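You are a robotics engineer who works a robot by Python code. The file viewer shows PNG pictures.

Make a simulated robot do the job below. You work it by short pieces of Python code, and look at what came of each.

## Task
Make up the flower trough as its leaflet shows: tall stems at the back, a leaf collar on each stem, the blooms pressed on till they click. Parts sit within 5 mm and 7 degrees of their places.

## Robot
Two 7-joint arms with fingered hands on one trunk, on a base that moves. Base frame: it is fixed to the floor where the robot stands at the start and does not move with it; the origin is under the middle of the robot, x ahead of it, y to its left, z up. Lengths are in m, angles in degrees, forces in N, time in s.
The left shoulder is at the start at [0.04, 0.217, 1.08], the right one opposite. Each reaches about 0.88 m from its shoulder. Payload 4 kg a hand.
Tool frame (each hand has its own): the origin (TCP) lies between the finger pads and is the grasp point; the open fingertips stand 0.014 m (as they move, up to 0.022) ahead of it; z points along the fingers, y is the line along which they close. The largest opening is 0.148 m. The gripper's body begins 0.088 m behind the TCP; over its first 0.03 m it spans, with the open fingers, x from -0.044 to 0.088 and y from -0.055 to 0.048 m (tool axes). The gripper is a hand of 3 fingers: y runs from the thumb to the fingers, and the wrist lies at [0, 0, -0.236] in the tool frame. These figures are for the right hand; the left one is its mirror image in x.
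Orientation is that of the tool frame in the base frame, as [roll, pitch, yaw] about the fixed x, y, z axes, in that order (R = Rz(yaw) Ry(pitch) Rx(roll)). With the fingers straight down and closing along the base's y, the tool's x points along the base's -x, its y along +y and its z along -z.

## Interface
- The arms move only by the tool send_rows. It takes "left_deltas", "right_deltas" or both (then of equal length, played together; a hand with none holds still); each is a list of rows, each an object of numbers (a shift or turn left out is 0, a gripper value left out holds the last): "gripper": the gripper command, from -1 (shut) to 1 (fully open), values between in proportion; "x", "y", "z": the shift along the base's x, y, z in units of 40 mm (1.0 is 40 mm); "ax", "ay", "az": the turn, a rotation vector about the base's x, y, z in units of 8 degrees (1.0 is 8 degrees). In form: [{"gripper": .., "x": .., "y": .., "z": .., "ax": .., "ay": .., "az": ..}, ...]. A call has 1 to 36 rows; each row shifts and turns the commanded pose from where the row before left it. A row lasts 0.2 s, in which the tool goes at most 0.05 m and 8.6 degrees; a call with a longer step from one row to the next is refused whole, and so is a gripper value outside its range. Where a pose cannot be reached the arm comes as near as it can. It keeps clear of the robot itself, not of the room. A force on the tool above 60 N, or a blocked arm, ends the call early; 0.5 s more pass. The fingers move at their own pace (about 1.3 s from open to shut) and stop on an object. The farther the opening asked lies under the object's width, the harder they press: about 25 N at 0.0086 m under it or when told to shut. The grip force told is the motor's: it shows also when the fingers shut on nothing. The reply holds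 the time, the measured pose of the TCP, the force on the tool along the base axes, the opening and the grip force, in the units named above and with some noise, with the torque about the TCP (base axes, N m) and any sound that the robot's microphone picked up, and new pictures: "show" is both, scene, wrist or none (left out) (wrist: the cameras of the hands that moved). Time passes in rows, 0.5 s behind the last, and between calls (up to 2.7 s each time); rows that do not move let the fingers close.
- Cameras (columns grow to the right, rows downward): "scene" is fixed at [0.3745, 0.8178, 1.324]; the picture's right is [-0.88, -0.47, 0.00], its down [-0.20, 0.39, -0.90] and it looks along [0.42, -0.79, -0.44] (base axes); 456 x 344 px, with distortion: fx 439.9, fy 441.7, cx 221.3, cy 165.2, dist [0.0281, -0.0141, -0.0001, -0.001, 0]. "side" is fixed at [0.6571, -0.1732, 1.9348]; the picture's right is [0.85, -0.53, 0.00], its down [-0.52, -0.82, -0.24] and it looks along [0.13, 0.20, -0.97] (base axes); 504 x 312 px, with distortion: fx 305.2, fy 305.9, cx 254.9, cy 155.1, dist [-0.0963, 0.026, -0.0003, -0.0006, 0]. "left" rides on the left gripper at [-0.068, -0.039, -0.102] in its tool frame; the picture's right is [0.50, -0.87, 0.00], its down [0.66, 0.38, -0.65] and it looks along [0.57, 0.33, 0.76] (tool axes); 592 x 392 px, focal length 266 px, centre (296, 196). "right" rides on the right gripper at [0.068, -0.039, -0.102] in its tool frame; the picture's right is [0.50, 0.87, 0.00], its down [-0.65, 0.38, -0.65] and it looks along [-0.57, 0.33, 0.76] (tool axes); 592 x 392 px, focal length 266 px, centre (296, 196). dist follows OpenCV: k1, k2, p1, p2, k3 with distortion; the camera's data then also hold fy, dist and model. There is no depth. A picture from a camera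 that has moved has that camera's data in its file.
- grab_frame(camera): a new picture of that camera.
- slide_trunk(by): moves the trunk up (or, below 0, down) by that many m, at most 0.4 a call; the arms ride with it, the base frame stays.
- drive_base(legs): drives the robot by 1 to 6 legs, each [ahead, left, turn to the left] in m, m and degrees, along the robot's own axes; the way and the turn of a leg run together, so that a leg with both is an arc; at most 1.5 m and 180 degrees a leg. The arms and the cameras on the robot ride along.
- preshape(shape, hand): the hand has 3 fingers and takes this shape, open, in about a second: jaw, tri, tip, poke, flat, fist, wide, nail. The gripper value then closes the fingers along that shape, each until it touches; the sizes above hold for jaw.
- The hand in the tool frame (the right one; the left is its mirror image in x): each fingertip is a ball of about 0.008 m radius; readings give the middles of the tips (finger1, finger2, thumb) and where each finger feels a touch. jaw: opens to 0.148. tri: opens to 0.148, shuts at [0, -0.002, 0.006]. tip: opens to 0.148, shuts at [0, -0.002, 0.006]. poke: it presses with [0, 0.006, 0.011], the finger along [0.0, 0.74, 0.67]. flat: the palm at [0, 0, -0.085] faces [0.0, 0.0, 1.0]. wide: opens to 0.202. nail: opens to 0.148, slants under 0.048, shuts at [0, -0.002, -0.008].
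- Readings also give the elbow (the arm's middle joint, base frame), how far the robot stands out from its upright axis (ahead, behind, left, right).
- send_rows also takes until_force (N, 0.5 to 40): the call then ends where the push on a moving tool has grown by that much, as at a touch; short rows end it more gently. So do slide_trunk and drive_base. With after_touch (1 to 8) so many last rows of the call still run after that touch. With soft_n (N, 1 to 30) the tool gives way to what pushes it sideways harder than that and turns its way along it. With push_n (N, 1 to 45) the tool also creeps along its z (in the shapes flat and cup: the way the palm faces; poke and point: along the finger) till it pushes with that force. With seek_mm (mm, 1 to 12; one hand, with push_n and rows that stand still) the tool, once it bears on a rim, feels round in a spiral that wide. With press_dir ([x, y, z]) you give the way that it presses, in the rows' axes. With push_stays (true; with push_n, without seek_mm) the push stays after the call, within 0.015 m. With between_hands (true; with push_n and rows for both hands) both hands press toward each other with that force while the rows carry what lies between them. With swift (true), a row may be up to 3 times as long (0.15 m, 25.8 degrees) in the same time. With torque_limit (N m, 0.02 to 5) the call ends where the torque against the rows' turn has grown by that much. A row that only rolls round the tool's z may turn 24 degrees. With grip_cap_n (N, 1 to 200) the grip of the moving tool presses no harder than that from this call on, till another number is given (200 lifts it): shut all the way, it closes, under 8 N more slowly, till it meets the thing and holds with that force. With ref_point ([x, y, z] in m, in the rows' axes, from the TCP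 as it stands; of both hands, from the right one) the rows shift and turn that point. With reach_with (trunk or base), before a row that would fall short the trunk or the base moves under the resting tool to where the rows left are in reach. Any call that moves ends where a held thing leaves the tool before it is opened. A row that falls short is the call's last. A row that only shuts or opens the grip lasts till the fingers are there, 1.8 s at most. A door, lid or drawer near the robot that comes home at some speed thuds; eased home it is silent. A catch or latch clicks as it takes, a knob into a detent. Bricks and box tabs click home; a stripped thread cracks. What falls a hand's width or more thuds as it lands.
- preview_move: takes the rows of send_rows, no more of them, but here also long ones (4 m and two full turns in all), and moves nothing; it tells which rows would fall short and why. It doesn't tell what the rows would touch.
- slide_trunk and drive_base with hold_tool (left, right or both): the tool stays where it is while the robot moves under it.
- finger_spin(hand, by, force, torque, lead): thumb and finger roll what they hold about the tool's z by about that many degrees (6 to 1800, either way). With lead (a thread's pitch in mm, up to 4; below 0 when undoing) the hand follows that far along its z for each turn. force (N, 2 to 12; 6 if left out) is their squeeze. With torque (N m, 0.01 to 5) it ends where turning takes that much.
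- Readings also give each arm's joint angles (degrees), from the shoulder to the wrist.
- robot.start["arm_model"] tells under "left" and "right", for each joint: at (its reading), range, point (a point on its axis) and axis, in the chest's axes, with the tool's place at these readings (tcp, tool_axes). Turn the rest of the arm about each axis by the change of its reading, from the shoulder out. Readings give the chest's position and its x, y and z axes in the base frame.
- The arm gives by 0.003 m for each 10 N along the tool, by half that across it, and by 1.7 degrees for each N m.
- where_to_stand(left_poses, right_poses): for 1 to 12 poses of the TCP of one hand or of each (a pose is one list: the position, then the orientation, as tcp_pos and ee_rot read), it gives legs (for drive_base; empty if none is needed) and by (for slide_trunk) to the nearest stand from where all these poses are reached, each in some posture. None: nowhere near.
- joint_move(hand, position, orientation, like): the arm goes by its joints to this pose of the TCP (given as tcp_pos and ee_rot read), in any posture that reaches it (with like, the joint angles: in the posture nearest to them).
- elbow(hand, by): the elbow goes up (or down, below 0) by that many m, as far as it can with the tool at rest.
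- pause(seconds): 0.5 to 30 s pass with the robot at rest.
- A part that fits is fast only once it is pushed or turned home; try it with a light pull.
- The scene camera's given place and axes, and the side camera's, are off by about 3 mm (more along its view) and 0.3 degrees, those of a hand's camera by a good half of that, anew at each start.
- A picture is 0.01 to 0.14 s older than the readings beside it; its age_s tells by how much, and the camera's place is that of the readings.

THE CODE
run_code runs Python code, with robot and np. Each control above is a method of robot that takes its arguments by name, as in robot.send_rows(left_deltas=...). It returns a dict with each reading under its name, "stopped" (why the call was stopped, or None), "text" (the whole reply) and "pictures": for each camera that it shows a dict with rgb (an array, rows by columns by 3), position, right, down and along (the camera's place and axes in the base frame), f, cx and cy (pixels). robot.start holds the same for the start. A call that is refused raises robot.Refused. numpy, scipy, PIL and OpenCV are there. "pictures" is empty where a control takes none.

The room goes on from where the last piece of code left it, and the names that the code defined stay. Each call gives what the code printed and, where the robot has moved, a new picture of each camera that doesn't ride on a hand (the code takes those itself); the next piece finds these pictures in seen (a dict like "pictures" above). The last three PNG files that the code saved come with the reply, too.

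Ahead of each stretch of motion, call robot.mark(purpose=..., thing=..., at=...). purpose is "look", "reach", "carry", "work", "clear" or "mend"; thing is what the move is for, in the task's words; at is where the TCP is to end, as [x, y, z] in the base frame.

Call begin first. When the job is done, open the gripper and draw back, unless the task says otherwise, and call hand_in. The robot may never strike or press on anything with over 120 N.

Request:
begin()

```text
The code runs in /workdir/runs/start0.
t: 0.0
left_tcp_pos: [0.4159, 0.181, 1.0546]
left_ee_rot: [-179.9, -0.1, -179.9]
left_ft_force: [0.1, 0.4, 0.2]
left_moment: [0.0, 0.03, 0.02]
left_width: 0.1479
left_grip_force: 0.0
left_shape: jaw
left_fingertips: [[-0.0705, 0.0407, 0.006], [0.0711, 0.0413, 0.0061], [0.0002, -0.082, 0.0053]]
left_joint angles: [117.6, 40.0, -86.8, 109.1, -108.5, 127.9, -63.1]
left_elbow: [0.3023, 0.4284, 1.2176]
right_tcp_pos: [0.4137, -0.1854, 1.0721]
right_ee_rot: [180.0, 0.0, 179.9]
right_ft_force: [0.2, 0.4, -0.3]
right_moment: [0.0, -0.03, -0.04]
right_width: 0.1481
right_grip_force: 0.1
right_shape: jaw
right_fingertips: [[0.0704, 0.0406, 0.0065], [-0.0713, 0.0402, 0.0065], [-0.0004, -0.0823, 0.0069]]
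right_joint angles: [114.0, 39.5, -78.7, 107.5, -116.6, 139.2, 110.9]
right_elbow: [0.3118, -0.4303, 1.2075]
trunk travel left (down, up): [-0.25, 0.256]
robot x, y, heading: [-0.0002, 0.0006, 0.0]
stands out: [0.51, 0.276, 0.493, 0.495]
chest position: [0.0043, -0.0008, 1.0802]
chest axes: [[1.0, 0.0, -0.0043], [0.0, 1.0, 0.0], [0.0043, 0.0, 1.0]]
at 0 s; pictures: scene, side
```

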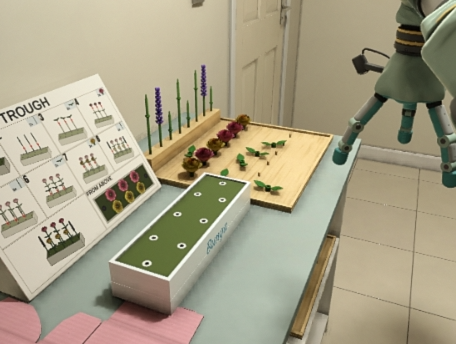

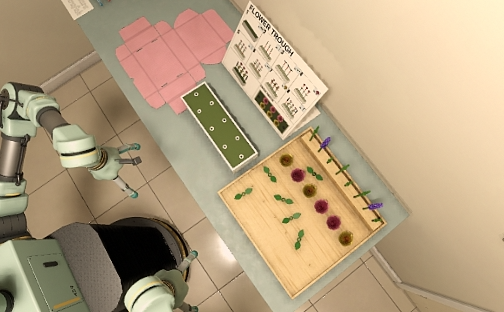

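```python
import numpy as np, cv2
from PIL import Image
print(robot.start.keys())
print(robot.start['arm_model'])
for k,v in robot.start['pictures'].items():
    print(k,{a:b for a,b in v.items() if a!='rgb'})
def save(name,rgb,s=1,box=None):
    if box: rgb=rgb[box[1]:box[3],box[0]:box[2]]
    rgb=cv2.resize(np.ascontiguousarray(rgb),None,fx=s,fy=s,interpolation=cv2.INTER_CUBIC)
    Image.fromarray(rgb.astype(np.uint8)).save(name)
def avg(cam,n=8):
    fr=[robot.grab_frame(camera=cam)['pictures'][cam] for i in range(n)]
    p=dict(fr[-1]); p['rgb']=np.mean([f['rgb'].astype(float) for f in fr],0).round().astype(np.uint8)
    return p
S0=avg('scene',12); D0=avg('side',12)
save('a.png',S0['rgb'],3)
save('b.png',D0['rgb'],5,(160,0,420,312))
save('c.png',S0['rgb'],6,(0,60,180,310))
```

```text
dict_keys(['stopped', 'text', 't', 'left_tcp_pos', 'left_ee_rot', 'left_ft_force', 'left_moment', 'left_width', 'left_grip_force', 'left_shape', 'left_fingertips', 'left_joint angles', 'left_elbow', 'right_tcp_pos', 'right_ee_rot', 'right_ft_force', 'right_moment', 'right_width', 'right_grip_force', 'right_shape', 'right_fingertips', 'right_joint angles', 'right_elbow', 'trunk travel left (down, up)', 'robot x, y, heading', 'stands out', 'chest position', 'chest axes', 'pictures', 'arm_model'])
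{'left': {'at': [117.59, 40.04, -86.8, 109.07, -108.53, 127.94, -63.05], 'range': [[-66.0, 170.0], [-23.0, 147.0], [-147.0, 147.0], [2.0, 144.0], [-164.0, 164.0], [-164.0, 164.0], [-172.0, 172.0]], 'point': [[0.0354, 0.1464, 0.001], [0.0354, 0.2166, 0.001], [0.1096, 0.2871, 0.0401], [0.299, 0.4286, 0.142], [0.3494, 0.3564, 0.1746], [0.4043, 0.1803, 0.2149], [0.4047, 0.1802, 0.1599]], 'axis': [[0.0, -1.0, 0.0], [-0.467, 0.0, 0.8843], [-0.677, -0.6433, -0.3575], [0.498, -0.0427, -0.8661], [-0.291, 0.9326, -0.2133], [0.3882, 0.7724, 0.5028], [-0.0073, 0.0003, 1.0]], 'slides': [False, False, False, False, False, False, False], 'tcp': [0.4061, 0.1802, -0.0208], 'tool_axes': [[-1.0, -0.0007, -0.0073], [-0.0007, 1.0, -0.0003], [0.0073, -0.0003, -1.0]]}, 'right': {'at': [113.99, 39.51, -78.67, 107.49, -116.64, 139.24, 110.9], 'range': [[-66.0, 170.0], [-23.0, 147.0], [-147.0, 147.0], [2.0, 144.0], [-164.0, 164.0], [-164.0, 164.0], [-172.0, 172.0]], 'point': [[0.0354, -0.1464, 0.001], [0.0354, -0.2165, 0.001], [0.1125, -0.2862, 0.0357], [0.307, -0.4261, 0.1297], [0.3542, -0.3564, 0.1712], [0.4022, -0.184, 0.2316], [0.4026, -0.184, 0.1766]], 'axis': [[0.0, -1.0, 0.0], [0.4104, 0.0, -0.9119], [0.7036, -0.6362, 0.3166], [-0.5164, -0.1516, 0.8428], [0.2541, 0.9128, 0.3199], [-0.3054, 0.809, -0.5023], [0.0073, 0.0002, -1.0]], 'slides': [False, False, False, False, False, False, False], 'tcp': [0.4039, -0.184, -0.0041], 'tool_axes': [[-1.0, -0.0003, -0.0073], [-0.0003, 1.0, 0.0002], [0.0073, 0.0002, -1.0]]}}
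scene {'position': array([0.3745, 0.8178, 1.324 ]), 'right': array([-0.8842, -0.4671,  0.    ]), 'down': array([-0.2046,  0.3873, -0.899 ]), 'along': array([ 0.4199, -0.7948, -0.438 ]), 'f': 439.9, 'cx': 221.3, 'cy': 165.2, 'fy': 441.7, 'dist': array([ 0.0281, -0.0141, -0.0001, -0.001 ,  0.    ]), 'model': 'radial', 'age_s': 0.045}
right {'position': array([ 0.3451, -0.2221,  1.1742]), 'right': array([-0.5   ,  0.866 ,  0.0018]), 'down': array([0.6564, 0.3777, 0.6532]), 'along': array([ 0.5649,  0.3278, -0.7572]), 'f': 266.4, 'cx': 296.0, 'cy': 196.0, 'age_s': 0.037}
left {'position': array([0.4826, 0.1403, 1.157 ]), 'right': array([-0.4995, -0.8664,  0.0017]), 'down': array([-0.6539,  0.3782,  0.6553]), 'along': array([-0.5684,  0.3262, -0.7554]), 'f': 266.4, 'cx': 296.0, 'cy': 196.0, 'age_s': 0.037}
side {'position': array([ 0.6571, -0.1732,  1.9348]), 'right': array([ 0.8454, -0.5341,  0.    ]), 'down': array([-0.5185, -0.8206, -0.2403]), 'along': array([ 0.1283,  0.2031, -0.9707]), 'f': 305.2, 'cx': 254.9, 'cy': 155.1, 'fy': 305.9, 'dist': array([-0.0963,  0.026 , -0.0003, -0.0006,  0.    ]), 'model': 'radial', 'age_s': 0.032}
at 0 s; pictures: a.png, b.png, c.png
```

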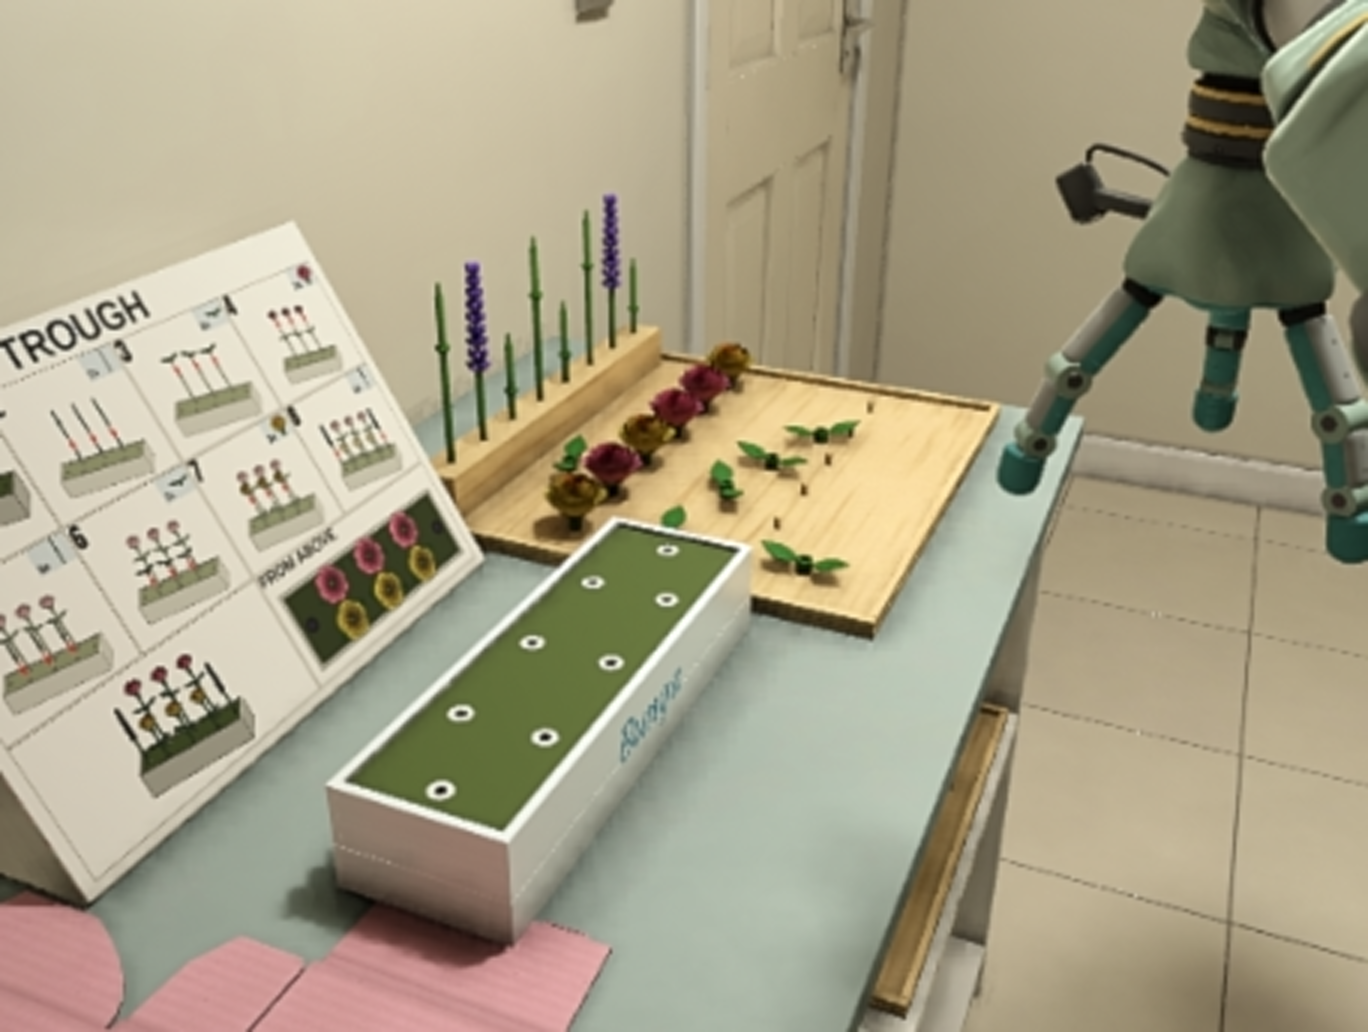

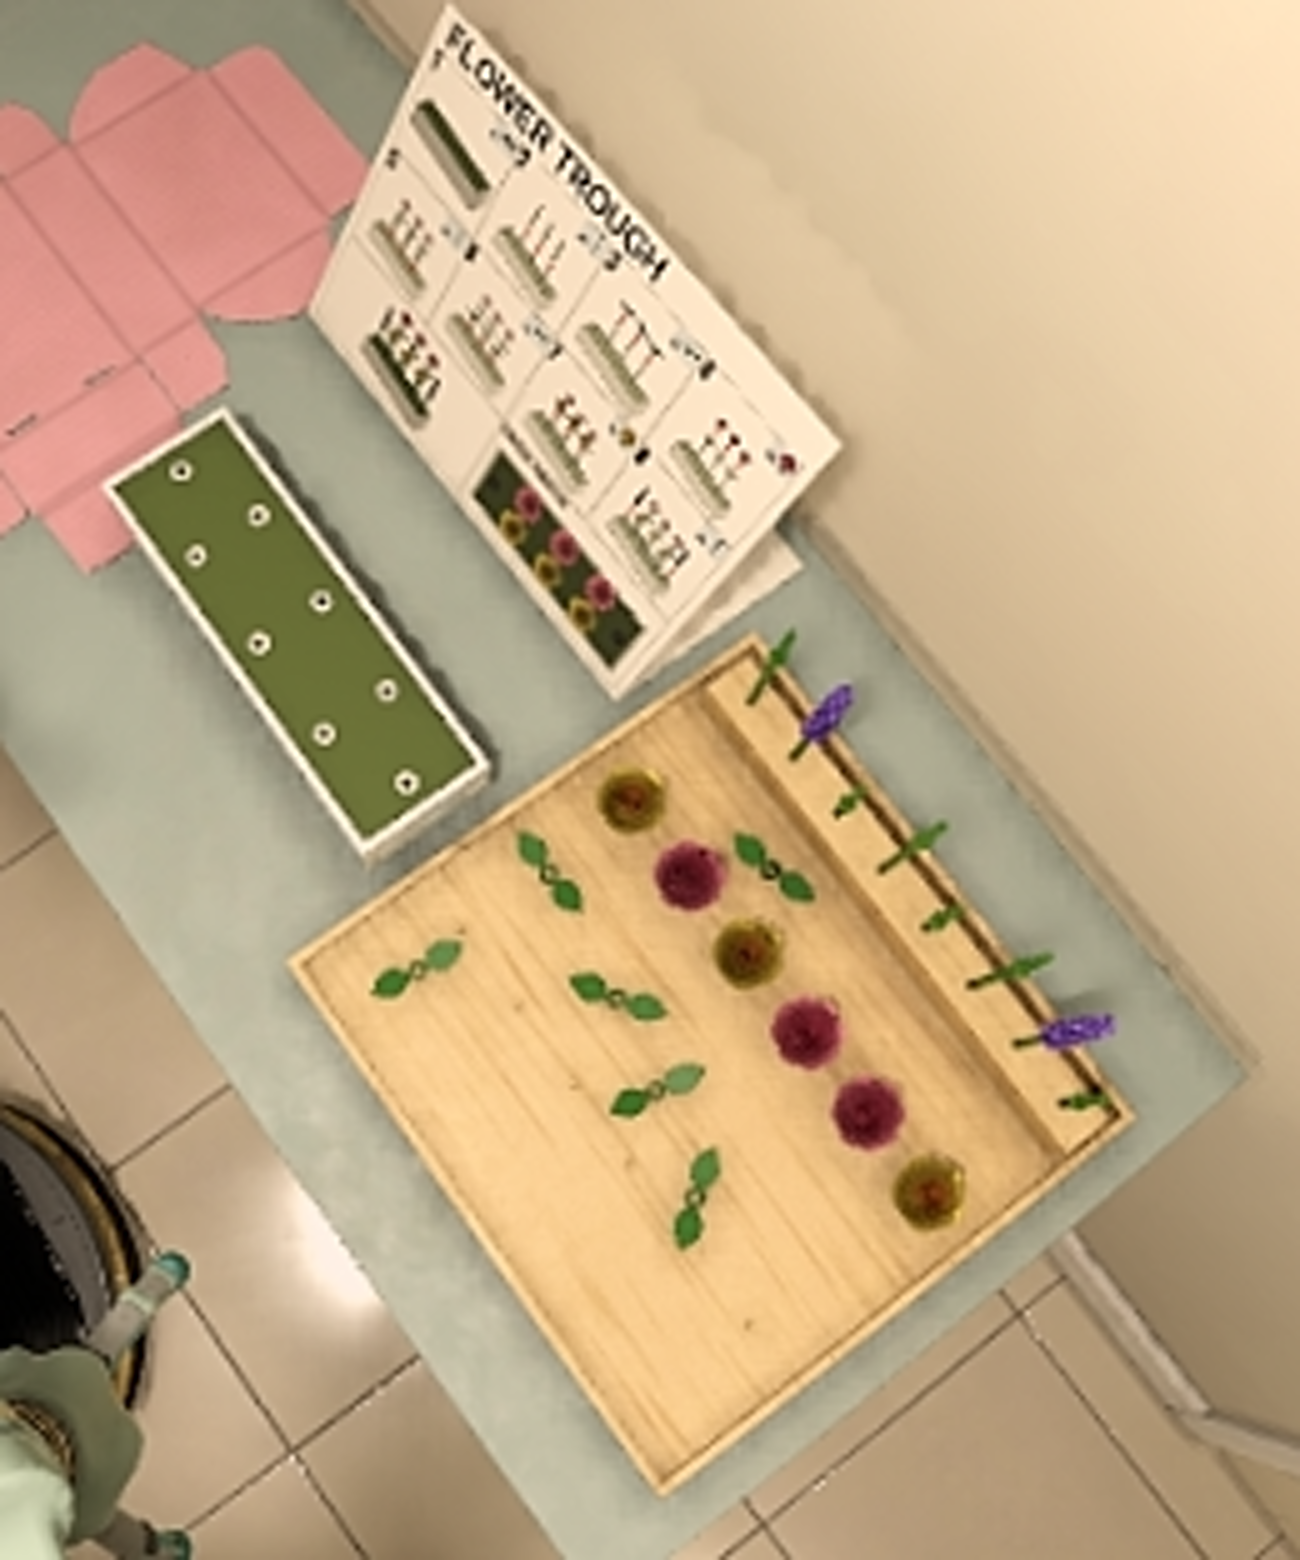

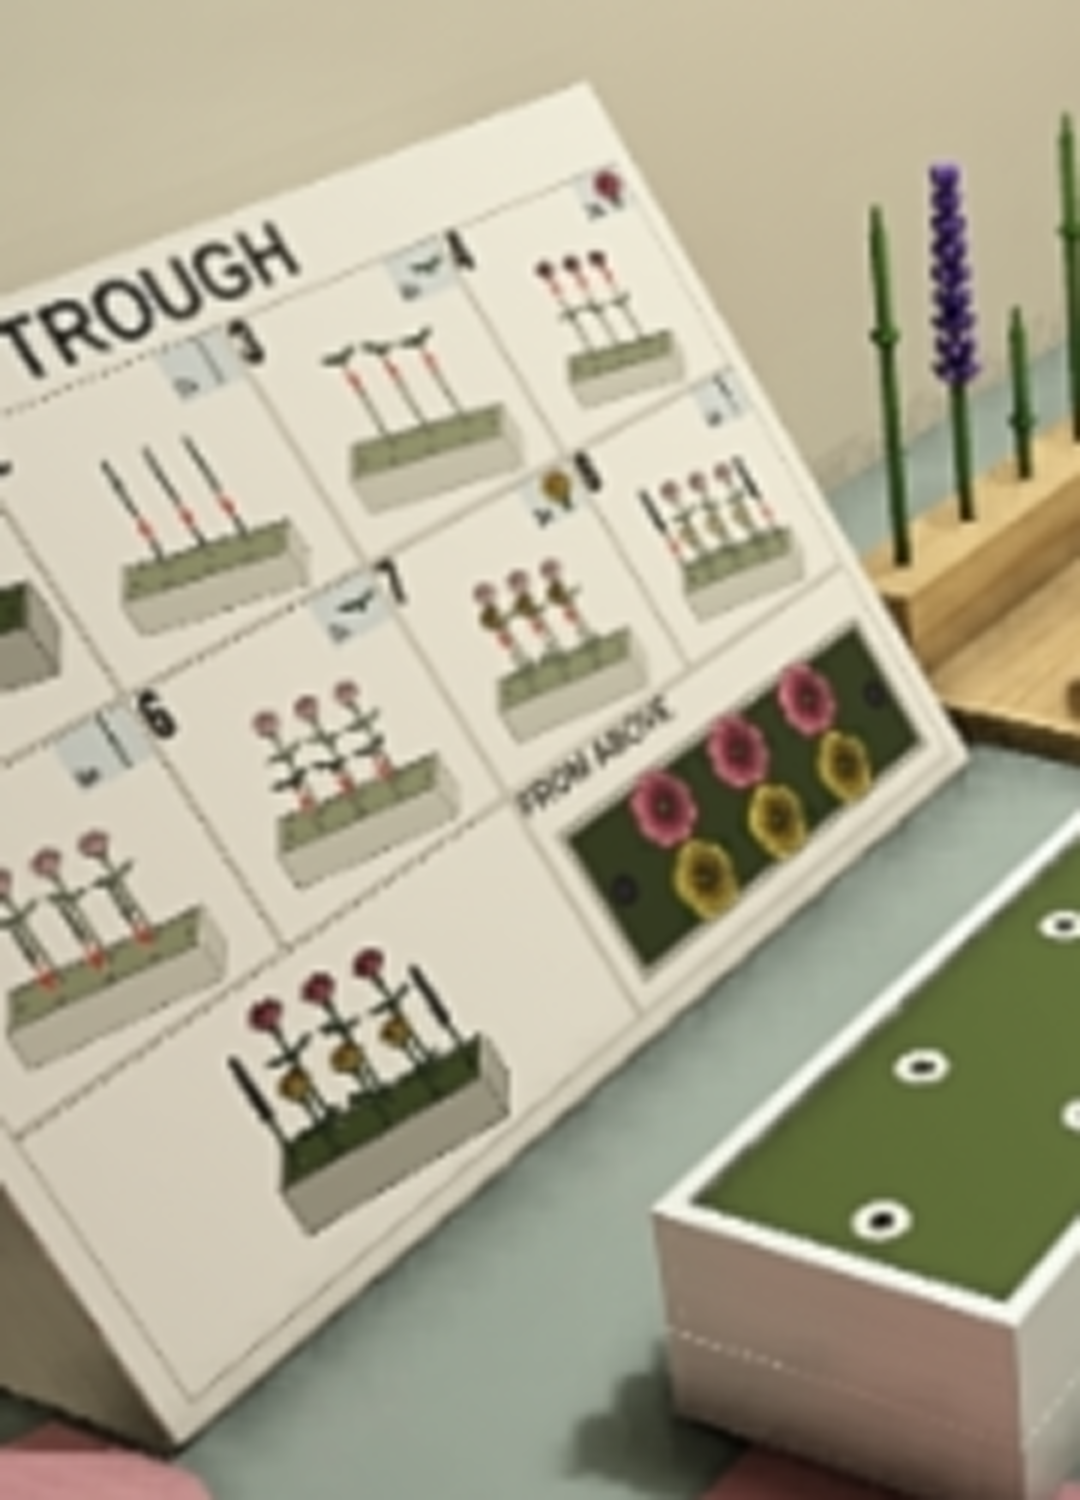

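```python
L0=avg('left',6); R0=avg('right',6)
save('a.png',L0['rgb'],2); save('b.png',R0['rgb'],2)
save('c.png',S0['rgb'],8,(130,50,300,220))
```

```text
at 0 s; pictures: a.png, b.png, c.png
```

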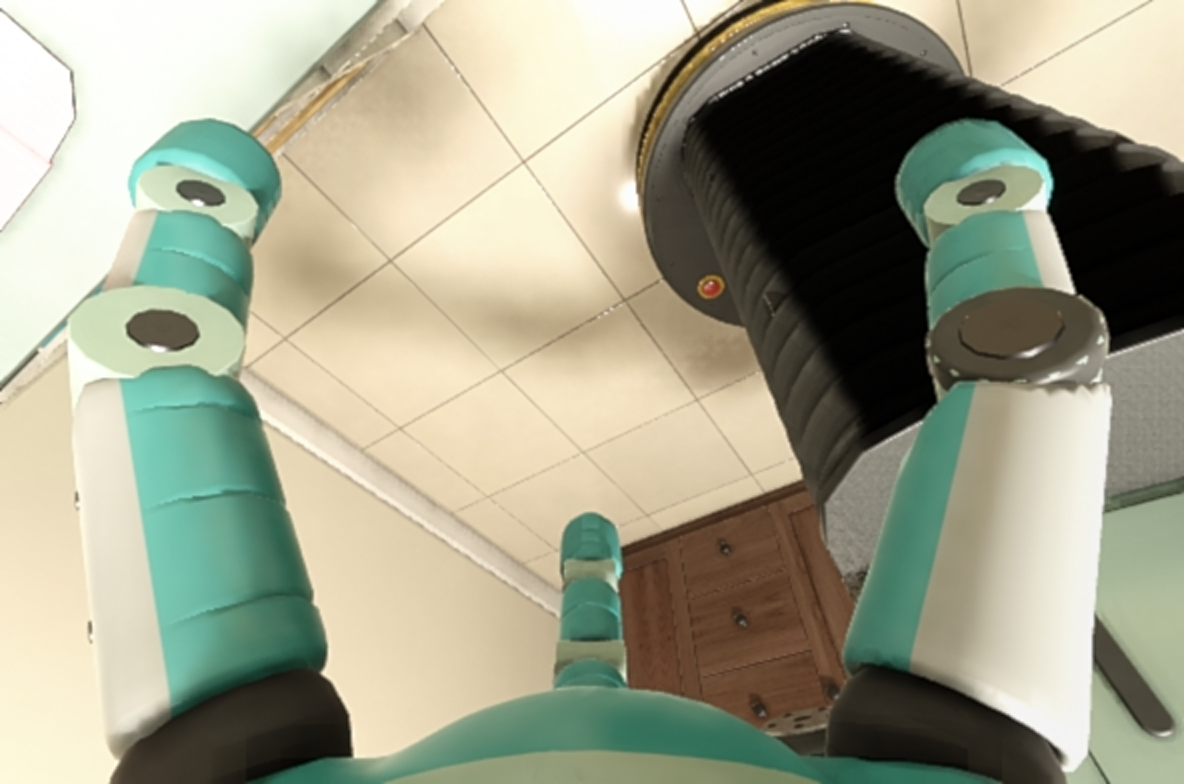

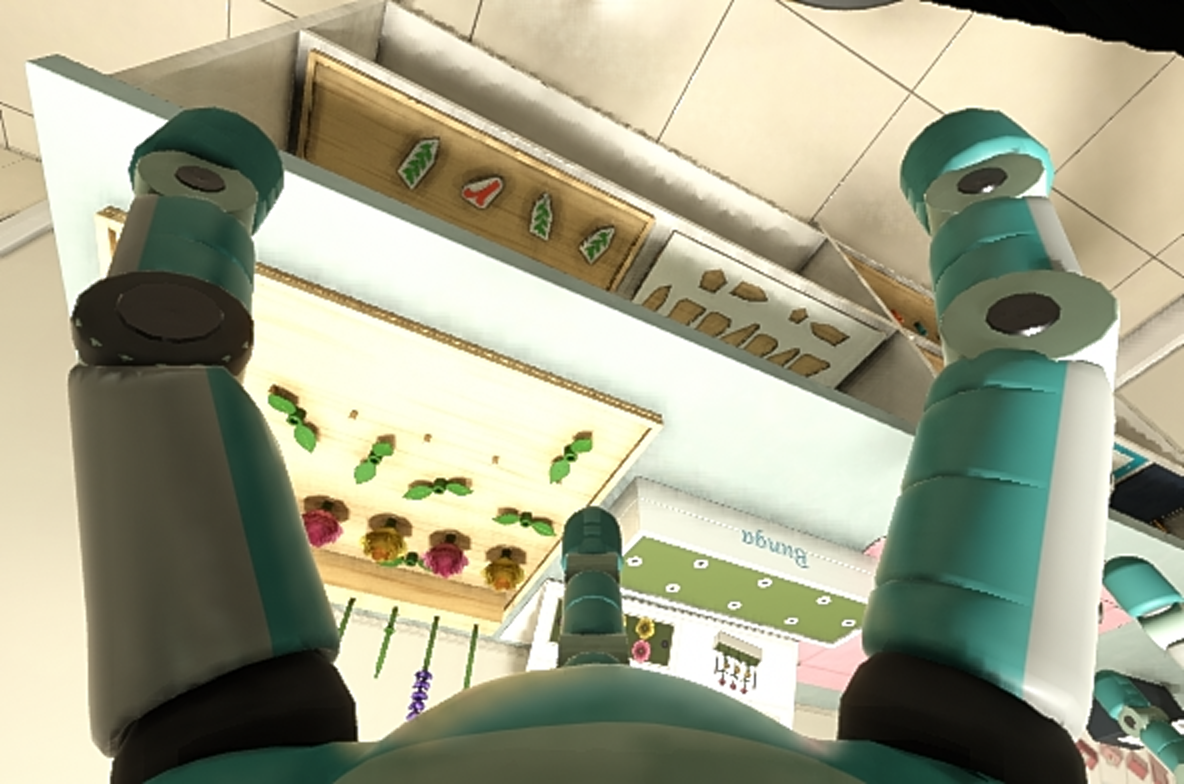

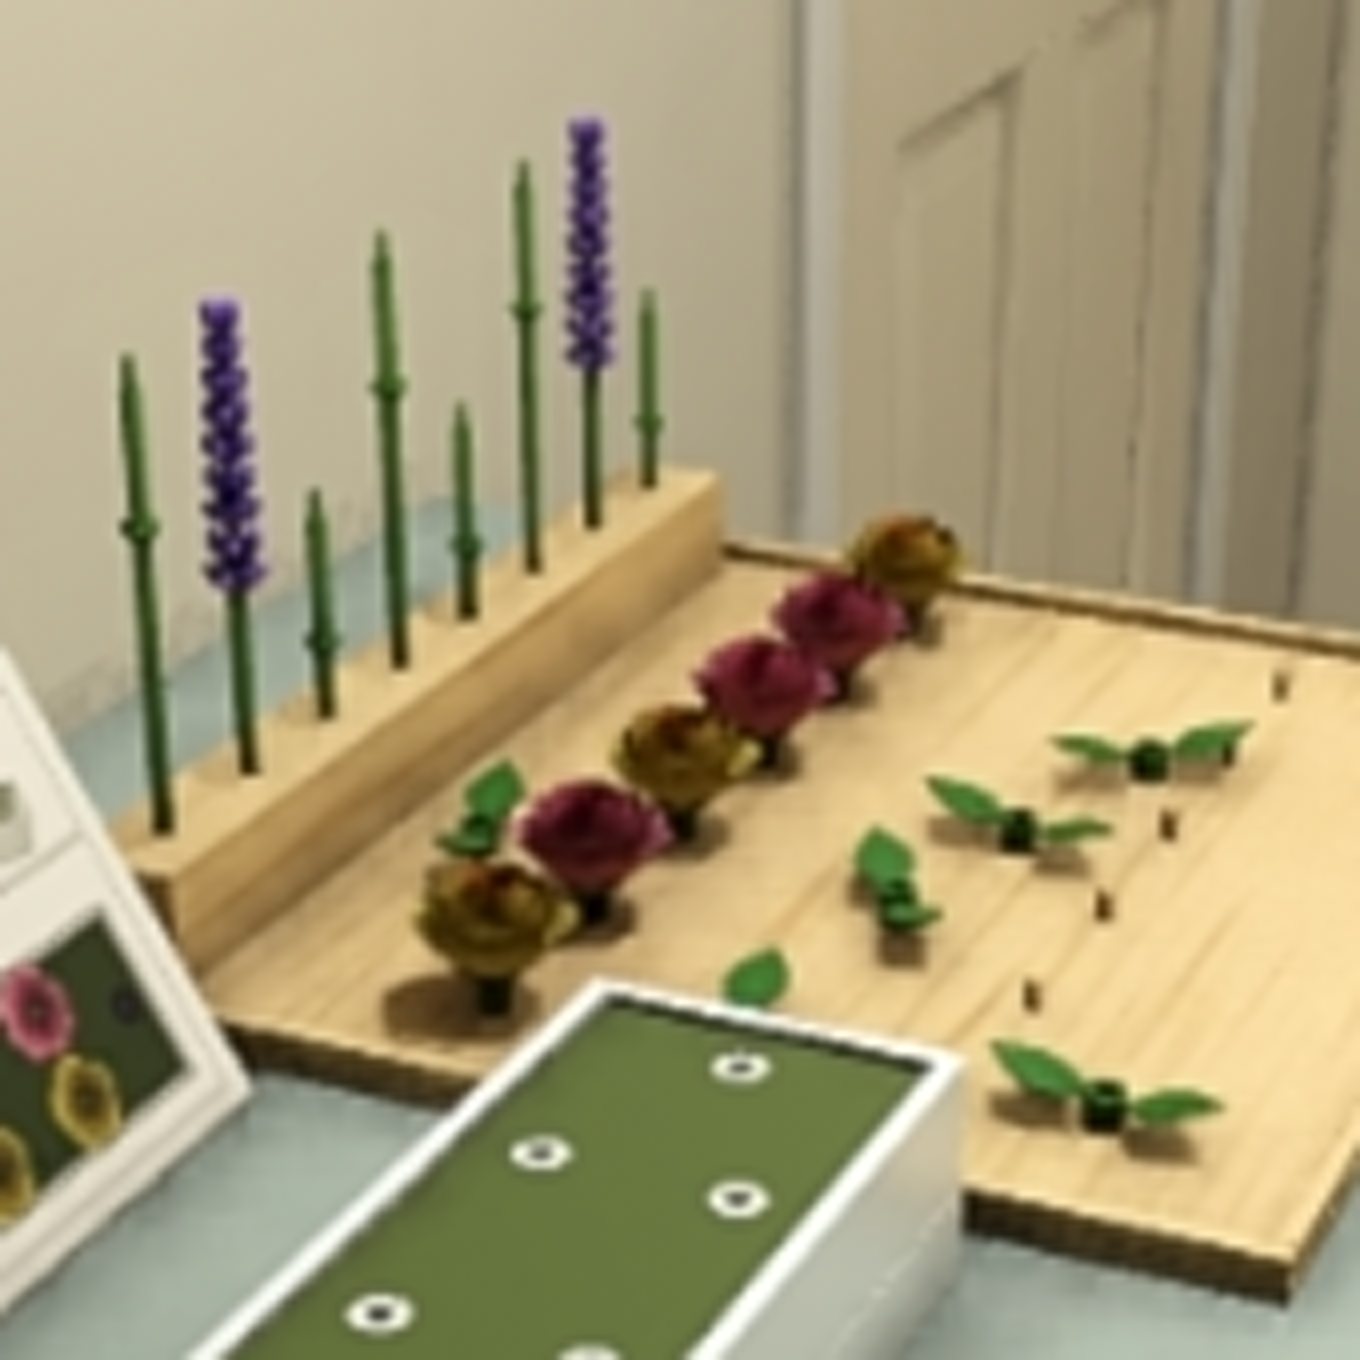

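```python
from scipy.spatial.transform import Rotation as Rot
from scipy.optimize import least_squares
def camR(c): return np.array([c['right'],c['down'],c['along']],float)
def proj(c,P):
    P=np.atleast_2d(np.array(P,float)); q=(P-c['position'])@camR(c).T
    x=q[:,0]/q[:,2]; y=q[:,1]/q[:,2]
    if 'dist' in c and c['dist'] is not None:
        k1,k2,p1,p2,k3=c['dist']; r2=x*x+y*y; g=1+k1*r2+k2*r2**2+k3*r2**3
        x,y=x*g+2*p1*x*y+p2*(r2+2*x*x), y*g+p1*(r2+2*y*y)+2*p2*x*y
    return np.stack([c['f']*x+c['cx'],c.get('fy',c['f'])*y+c['cy']],1)
def ray(c,uv):
    K=np.array([[c['f'],0,c['cx']],[0,c.get('fy',c['f']),c['cy']],[0,0,1]])
    d=np.array(c.get('dist',np.zeros(5)),float)
    n=cv2.undistortPointsIter(np.array([[uv]],float),K,d,None,None,(3,50,1e-10))[0,0] if hasattr(cv2,'undistortPointsIter') else cv2.undistortPoints(np.array([[uv]],float),K,d)[0,0]
    v=np.array([n[0],n[1],1])@camR(c); return v/np.linalg.norm(v)
def onz(c,uv,z):
    r=ray(c,uv); return c['position']+r*(z-c['position'][2])/r[2]
def tri(obs):
    A=np.zeros((3,3)); b=np.zeros(3)
    for c,uv in obs:
        r=ray(c,uv); M=np.eye(3)-np.outer(r,r); A+=M; b+=M@c['position']
    P=np.linalg.solve(A,b)
    s=least_squares(lambda P:np.concatenate([proj(c,P)[0]-uv for c,uv in obs]),P)
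    return s.x,s.fun
def px(u,v,s,box=(0,0)): return np.array([(u+.5)/s-.5+box[0],(v+.5)/s-.5+box[1]])
np.set_printoptions(precision=4,suppress=True,linewidth=150)
sb=lambda u,v:px(u,v,5,(160,0)); sa=lambda u,v:px(u,v,3); sc=lambda u,v:px(u,v,8,(130,50)); rr=lambda u,v:px(u,v,2)
holes={'L':((441,790),(181,470),(848,622)),'B1':((460,713),(259,515),(792,620)),'B2':((531,642),(321,601),(734,604)),'B3':((592,582),(386,690),(673,588)),
'F1':((544,737),(196,555),(823,600)),'F2':((610,662),(259,643),(765,582)),'F3':((666,599),(324,734),(700,563)),'R':((667,550),(406,782),(634,561))}
for k,(a,b,c) in holes.items():
    print(k,*tri([(S0,sa(*a)),(D0,sb(*b))]),*tri([(S0,sa(*a)),(D0,sb(*b)),(R0,rr(*c))]))
stems={'T1':((162,832),(752,702),(127,352),(793,630)),'V1':((249,773),(793,757),(218,303),(845,692)),'S1':((326,716),(836,812),(315,487),(860,790)),'T2':((400,667),(881,869),(380,229),(946,825)),
'S2':((467,618),(925,928),(461,400),(960,908)),'T3':((532,572),(969,986),(521,158),(1052,958)),'V2':((593,527),(1016,1044),(587,122),(1108,1024)),'S3':((648,487),(1062,1104),(647,286),(1105,1097))}
for k,(a,b,c,d) in stems.items():
    print(k,*tri([(S0,sc(*a)),(D0,sb(*b))]),*tri([(S0,sc(*c)),(D0,sb(*d))]))
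bl={'Y1':((494,905),(631,800)),'P1':((594,820),(690,876)),'Y2':((685,745),(748,953)),'P2':((765,675),(806,1033)),'P3':((838,610),(868,1113)),'Y3':((906,548),(929,1193))}
for k,(a,b) in bl.items(): print(k,*tri([(S0,sc(*a)),(D0,sb(*b))]))
co={'C1':((1105,1092),(417,970)),'C3':((897,893),(617,997)),'C4':((1018,820),(657,1090)),'C5':((1149,750),(696,1197)),'C6':((482,825),(772,870))}
for k,(a,b) in co.items(): print(k,*tri([(S0,sc(*a)),(D0,sb(*b))]))
print('trough corners')
for a,b in [((329,785),(226,408)),((510,840),(104,484)),((750,547),(366,853)),((615,518),(491,766))]: print(*tri([(S0,sa(*a)),(D0,sb(*b))]))
print('tray');
for a,b in [((874,625),(290,962)),((998,406),(664,1494))]: print(*tri([(S0,sa(*a)),(D0,sb(*b))]))
print('leaflet')
for a,b in [((293,222),(842,443)),((484,556),(616,699)),((93,900),(309,313))]: print(*tri([(S0,sa(*a)),(D0,sb(*b))]))
print('pink',*tri([(S0,sa(611,947)),(D0,sb(91,573))]))
```

```text
L [0.742  0.3743 0.8762] [ 0.7485  0.2122  0.9286 -1.6071] [0.7448 0.3696 0.8689] [ 1.4154  1.6681  2.5136 -0.1851 -0.0517  2.4749]
B1 [0.7746 0.3113 0.8751] [ 0.9566  0.2717  1.0768 -1.8643] [0.7764 0.3073 0.8684] [ 1.6981  1.9776  2.265  -0.5463 -0.2705  2.5931]
B2 [0.7797 0.2275 0.8749] [ 1.1759  0.3056  1.2401 -2.0159] [0.7818 0.2223 0.8672] [ 1.9012  2.1709  2.6343 -0.4493  0.0049  2.5075]
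B3 [0.7845 0.143  0.8744] [ 1.2988  0.3092  1.2861 -1.9778] [0.7861 0.138  0.8671] [ 1.9547  2.1125  2.4783 -0.4877  0.0772  2.1582]
F1 [0.7189 0.3085 0.8754] [ 0.9708  0.2368  1.1879 -1.8549] [0.721  0.3034 0.8683] [ 1.646   1.7481  2.6749 -0.3532 -0.016   2.3316]
F2 [0.7244 0.2235 0.8746] [ 1.1497  0.2548  1.3068 -1.929 ] [0.7255 0.2188 0.8675] [ 1.9526  2.0777  2.4541 -0.4297 -0.2132  2.4573]
F3 [0.7295 0.1385 0.8738] [ 1.306   0.2633  1.3844 -1.9457] [0.7306 0.1332 0.8665] [ 2.0502  2.1103  2.5627 -0.3555 -0.0059  2.2063]
R [0.7609 0.0766 0.8735] [ 1.4091  0.2898  1.375  -1.953 ] [0.7623 0.0707 0.8659] [ 2.0807  2.1305  2.6345 -0.3062  0.2015  2.0359]
T1 [ 1.0105 -0.0036  0.8569] [ 1.5179  0.4884  1.0934 -2.0575] [ 1.0087 -0.0027  1.0144] [ 1.613   0.5778  1.0122 -2.0969]
V1 [ 1.0119 -0.0545  0.8574] [ 1.6008  0.494   1.126  -2.0478] [ 1.0122 -0.0548  1.0157] [ 1.6488  0.5654  1.0103 -2.0065]
S1 [ 1.0148 -0.1053  0.8584] [ 1.7335  0.5147  1.189  -2.0986] [ 1.0126 -0.1056  0.94  ] [ 2.3302  0.7242  1.4994 -2.7402]
T2 [ 1.0182 -0.1575  0.8573] [ 1.7421  0.4971  1.1658 -1.999 ] [ 1.0179 -0.1586  1.0136] [ 2.176   0.6819  1.277  -2.3452]
S2 [ 1.021  -0.2093  0.8574] [ 2.0553  0.5642  1.3419 -2.2402] [ 1.0203 -0.2086  0.9403] [ 1.9845  0.5702  1.2149 -2.0914]
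T3 [ 1.0232 -0.2603  0.8581] [ 2.1416  0.5657  1.3651 -2.2226] [ 1.0239 -0.2619  1.0143] [ 2.3001  0.6628  1.2879 -2.2185]
V2 [ 1.0264 -0.3121  0.8593] [ 2.0613  0.5248  1.2813 -2.0396] [ 1.027  -0.3136  1.0164] [ 2.0141  0.5577  1.0998 -1.843 ]
S3 [ 1.0296 -0.3638  0.8593] [ 2.2495  0.552   1.3653 -2.1275] [ 1.0275 -0.3612  0.9424] [ 2.3268  0.5939  1.3275 -2.1155]
Y1 [ 0.8949 -0.017   0.8517] [ 1.6123  0.4134  1.2993 -2.0864]
P1 [ 0.8993 -0.0871  0.8515] [ 1.6101  0.3892  1.245  -1.9288]
Y2 [ 0.9028 -0.156   0.8513] [ 1.617   0.3685  1.2028 -1.8032]
P2 [ 0.9065 -0.2249  0.8515] [ 1.945   0.4185  1.3925 -2.027 ]
P3 [ 0.9113 -0.2947  0.8517] [ 2.0174  0.4109  1.3895 -1.9714]
Y3 [ 0.9151 -0.3629  0.8537] [ 2.0609  0.3975  1.3678 -1.8955]
C1 [ 0.6987 -0.037   0.8271] [ 1.5662  0.2188  1.558  -1.8944]
C3 [ 0.8103 -0.1309  0.8269] [ 1.6482  0.3016  1.3766 -1.8577]
C4 [ 0.7978 -0.2021  0.8273] [ 1.7354  0.2827  1.4069 -1.8156]
C5 [ 0.7799 -0.2794  0.8276] [ 1.8977  0.2663  1.4957 -1.8382]
C6 [ 0.9591 -0.114   0.8262] [ 1.6404  0.4302  1.2053 -1.959 ]
trough corners
[0.7959 0.4001 0.8778] [ 0.6822  0.2273  0.787  -1.5537]
[0.6855 0.3932 0.8795] [ 0.5675  0.141   0.7858 -1.2419]
[0.7092 0.0468 0.8749] [ 1.3415  0.2234  1.3642 -1.7629]
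[0.8174 0.0534 0.8754] [ 1.2739  0.2982  1.1441 -1.7421]
tray
[0.622  0.0179 0.8193] [ 1.2206  0.1264  1.3859 -1.5441]
[ 0.6503 -0.4356  0.8221] [ 1.9126  0.1007  1.5457 -1.5786]
leaflet
[1.0842 0.0711 1.0697] [ 1.1838  0.5341  0.6504 -1.7307]
[0.9357 0.06   0.816 ] [ 1.2442  0.3639  1.0259 -1.7998]
[0.9049 0.4742 0.8129] [ 0.5596  0.233   0.5922 -1.4674]
pink [0.6422 0.3694 0.8078] [ 0.5883  0.1157  0.8836 -1.2232]
at 0 s; pictures: none, as the robot has not moved
```

```python
save('a.png',D0['rgb'],3)
save('b.png',S0['rgb'],8,(320,0,456,200))
save('c.png',R0['rgb'],5,(120,160,420,380))
for uv in [(28,62),(915,437),(600,292)]: print('edge',onz(R0,rr(*uv),0.802))
print(tri([(S0,sa(1083,418)),(R0,rr(28,62))]))
print('shelf tray',tri([(S0,sa(1006,710)),(R0,rr(310,52))]),tri([(S0,sa(903,1012)),(R0,rr(655,215))]))
for uv in [(0,745),(565,1555),(1250,1075)]: print('edge side',onz(D0,sb(*uv),0.805))
for uv in [(1083,418),(862,1030)]: print('edge scene',onz(S0,sa(*uv),0.805))
dn=[180,0,180]
print(robot.where_to_stand(right_poses=[[1.01,0,1.0]+dn,[1.03,-0.36,0.93]+dn,[0.745,0.37,1.0]+dn,[0.70,-0.037,0.82]+dn]))
```

```text
edge [ 0.5649 -0.4855  0.802 ]
edge [0.5133 0.2466 0.802 ]
edge [ 0.5286 -0.1085  0.802 ]
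(array([ 0.5719, -0.4921,  0.7941]), array([ 2.7518,  2.9068, -0.8145,  1.4136]))
shelf tray (array([ 0.6021, -0.4524,  0.4528]), array([ 2.4966,  1.7091, -1.1618,  1.778 ])) (array([0.57  , 0.0048, 0.4455]), array([ 2.6893,  1.5257, -1.9883,  2.9029]))
edge side [0.5086 0.2819 0.805 ]
edge side [ 0.5626 -0.4378  0.805 ]
edge side [ 1.1734 -0.4393  0.805 ]
edge scene [ 0.58   -0.4843  0.805 ]
edge scene [0.5086 0.3568 0.805 ]
{'stopped': None, 'text': 'legs: None\nby: None', 'legs': None, 'by': None, 'pictures': {}}
at 0 s; pictures: scene, side, a.png, b.png, c.png
```

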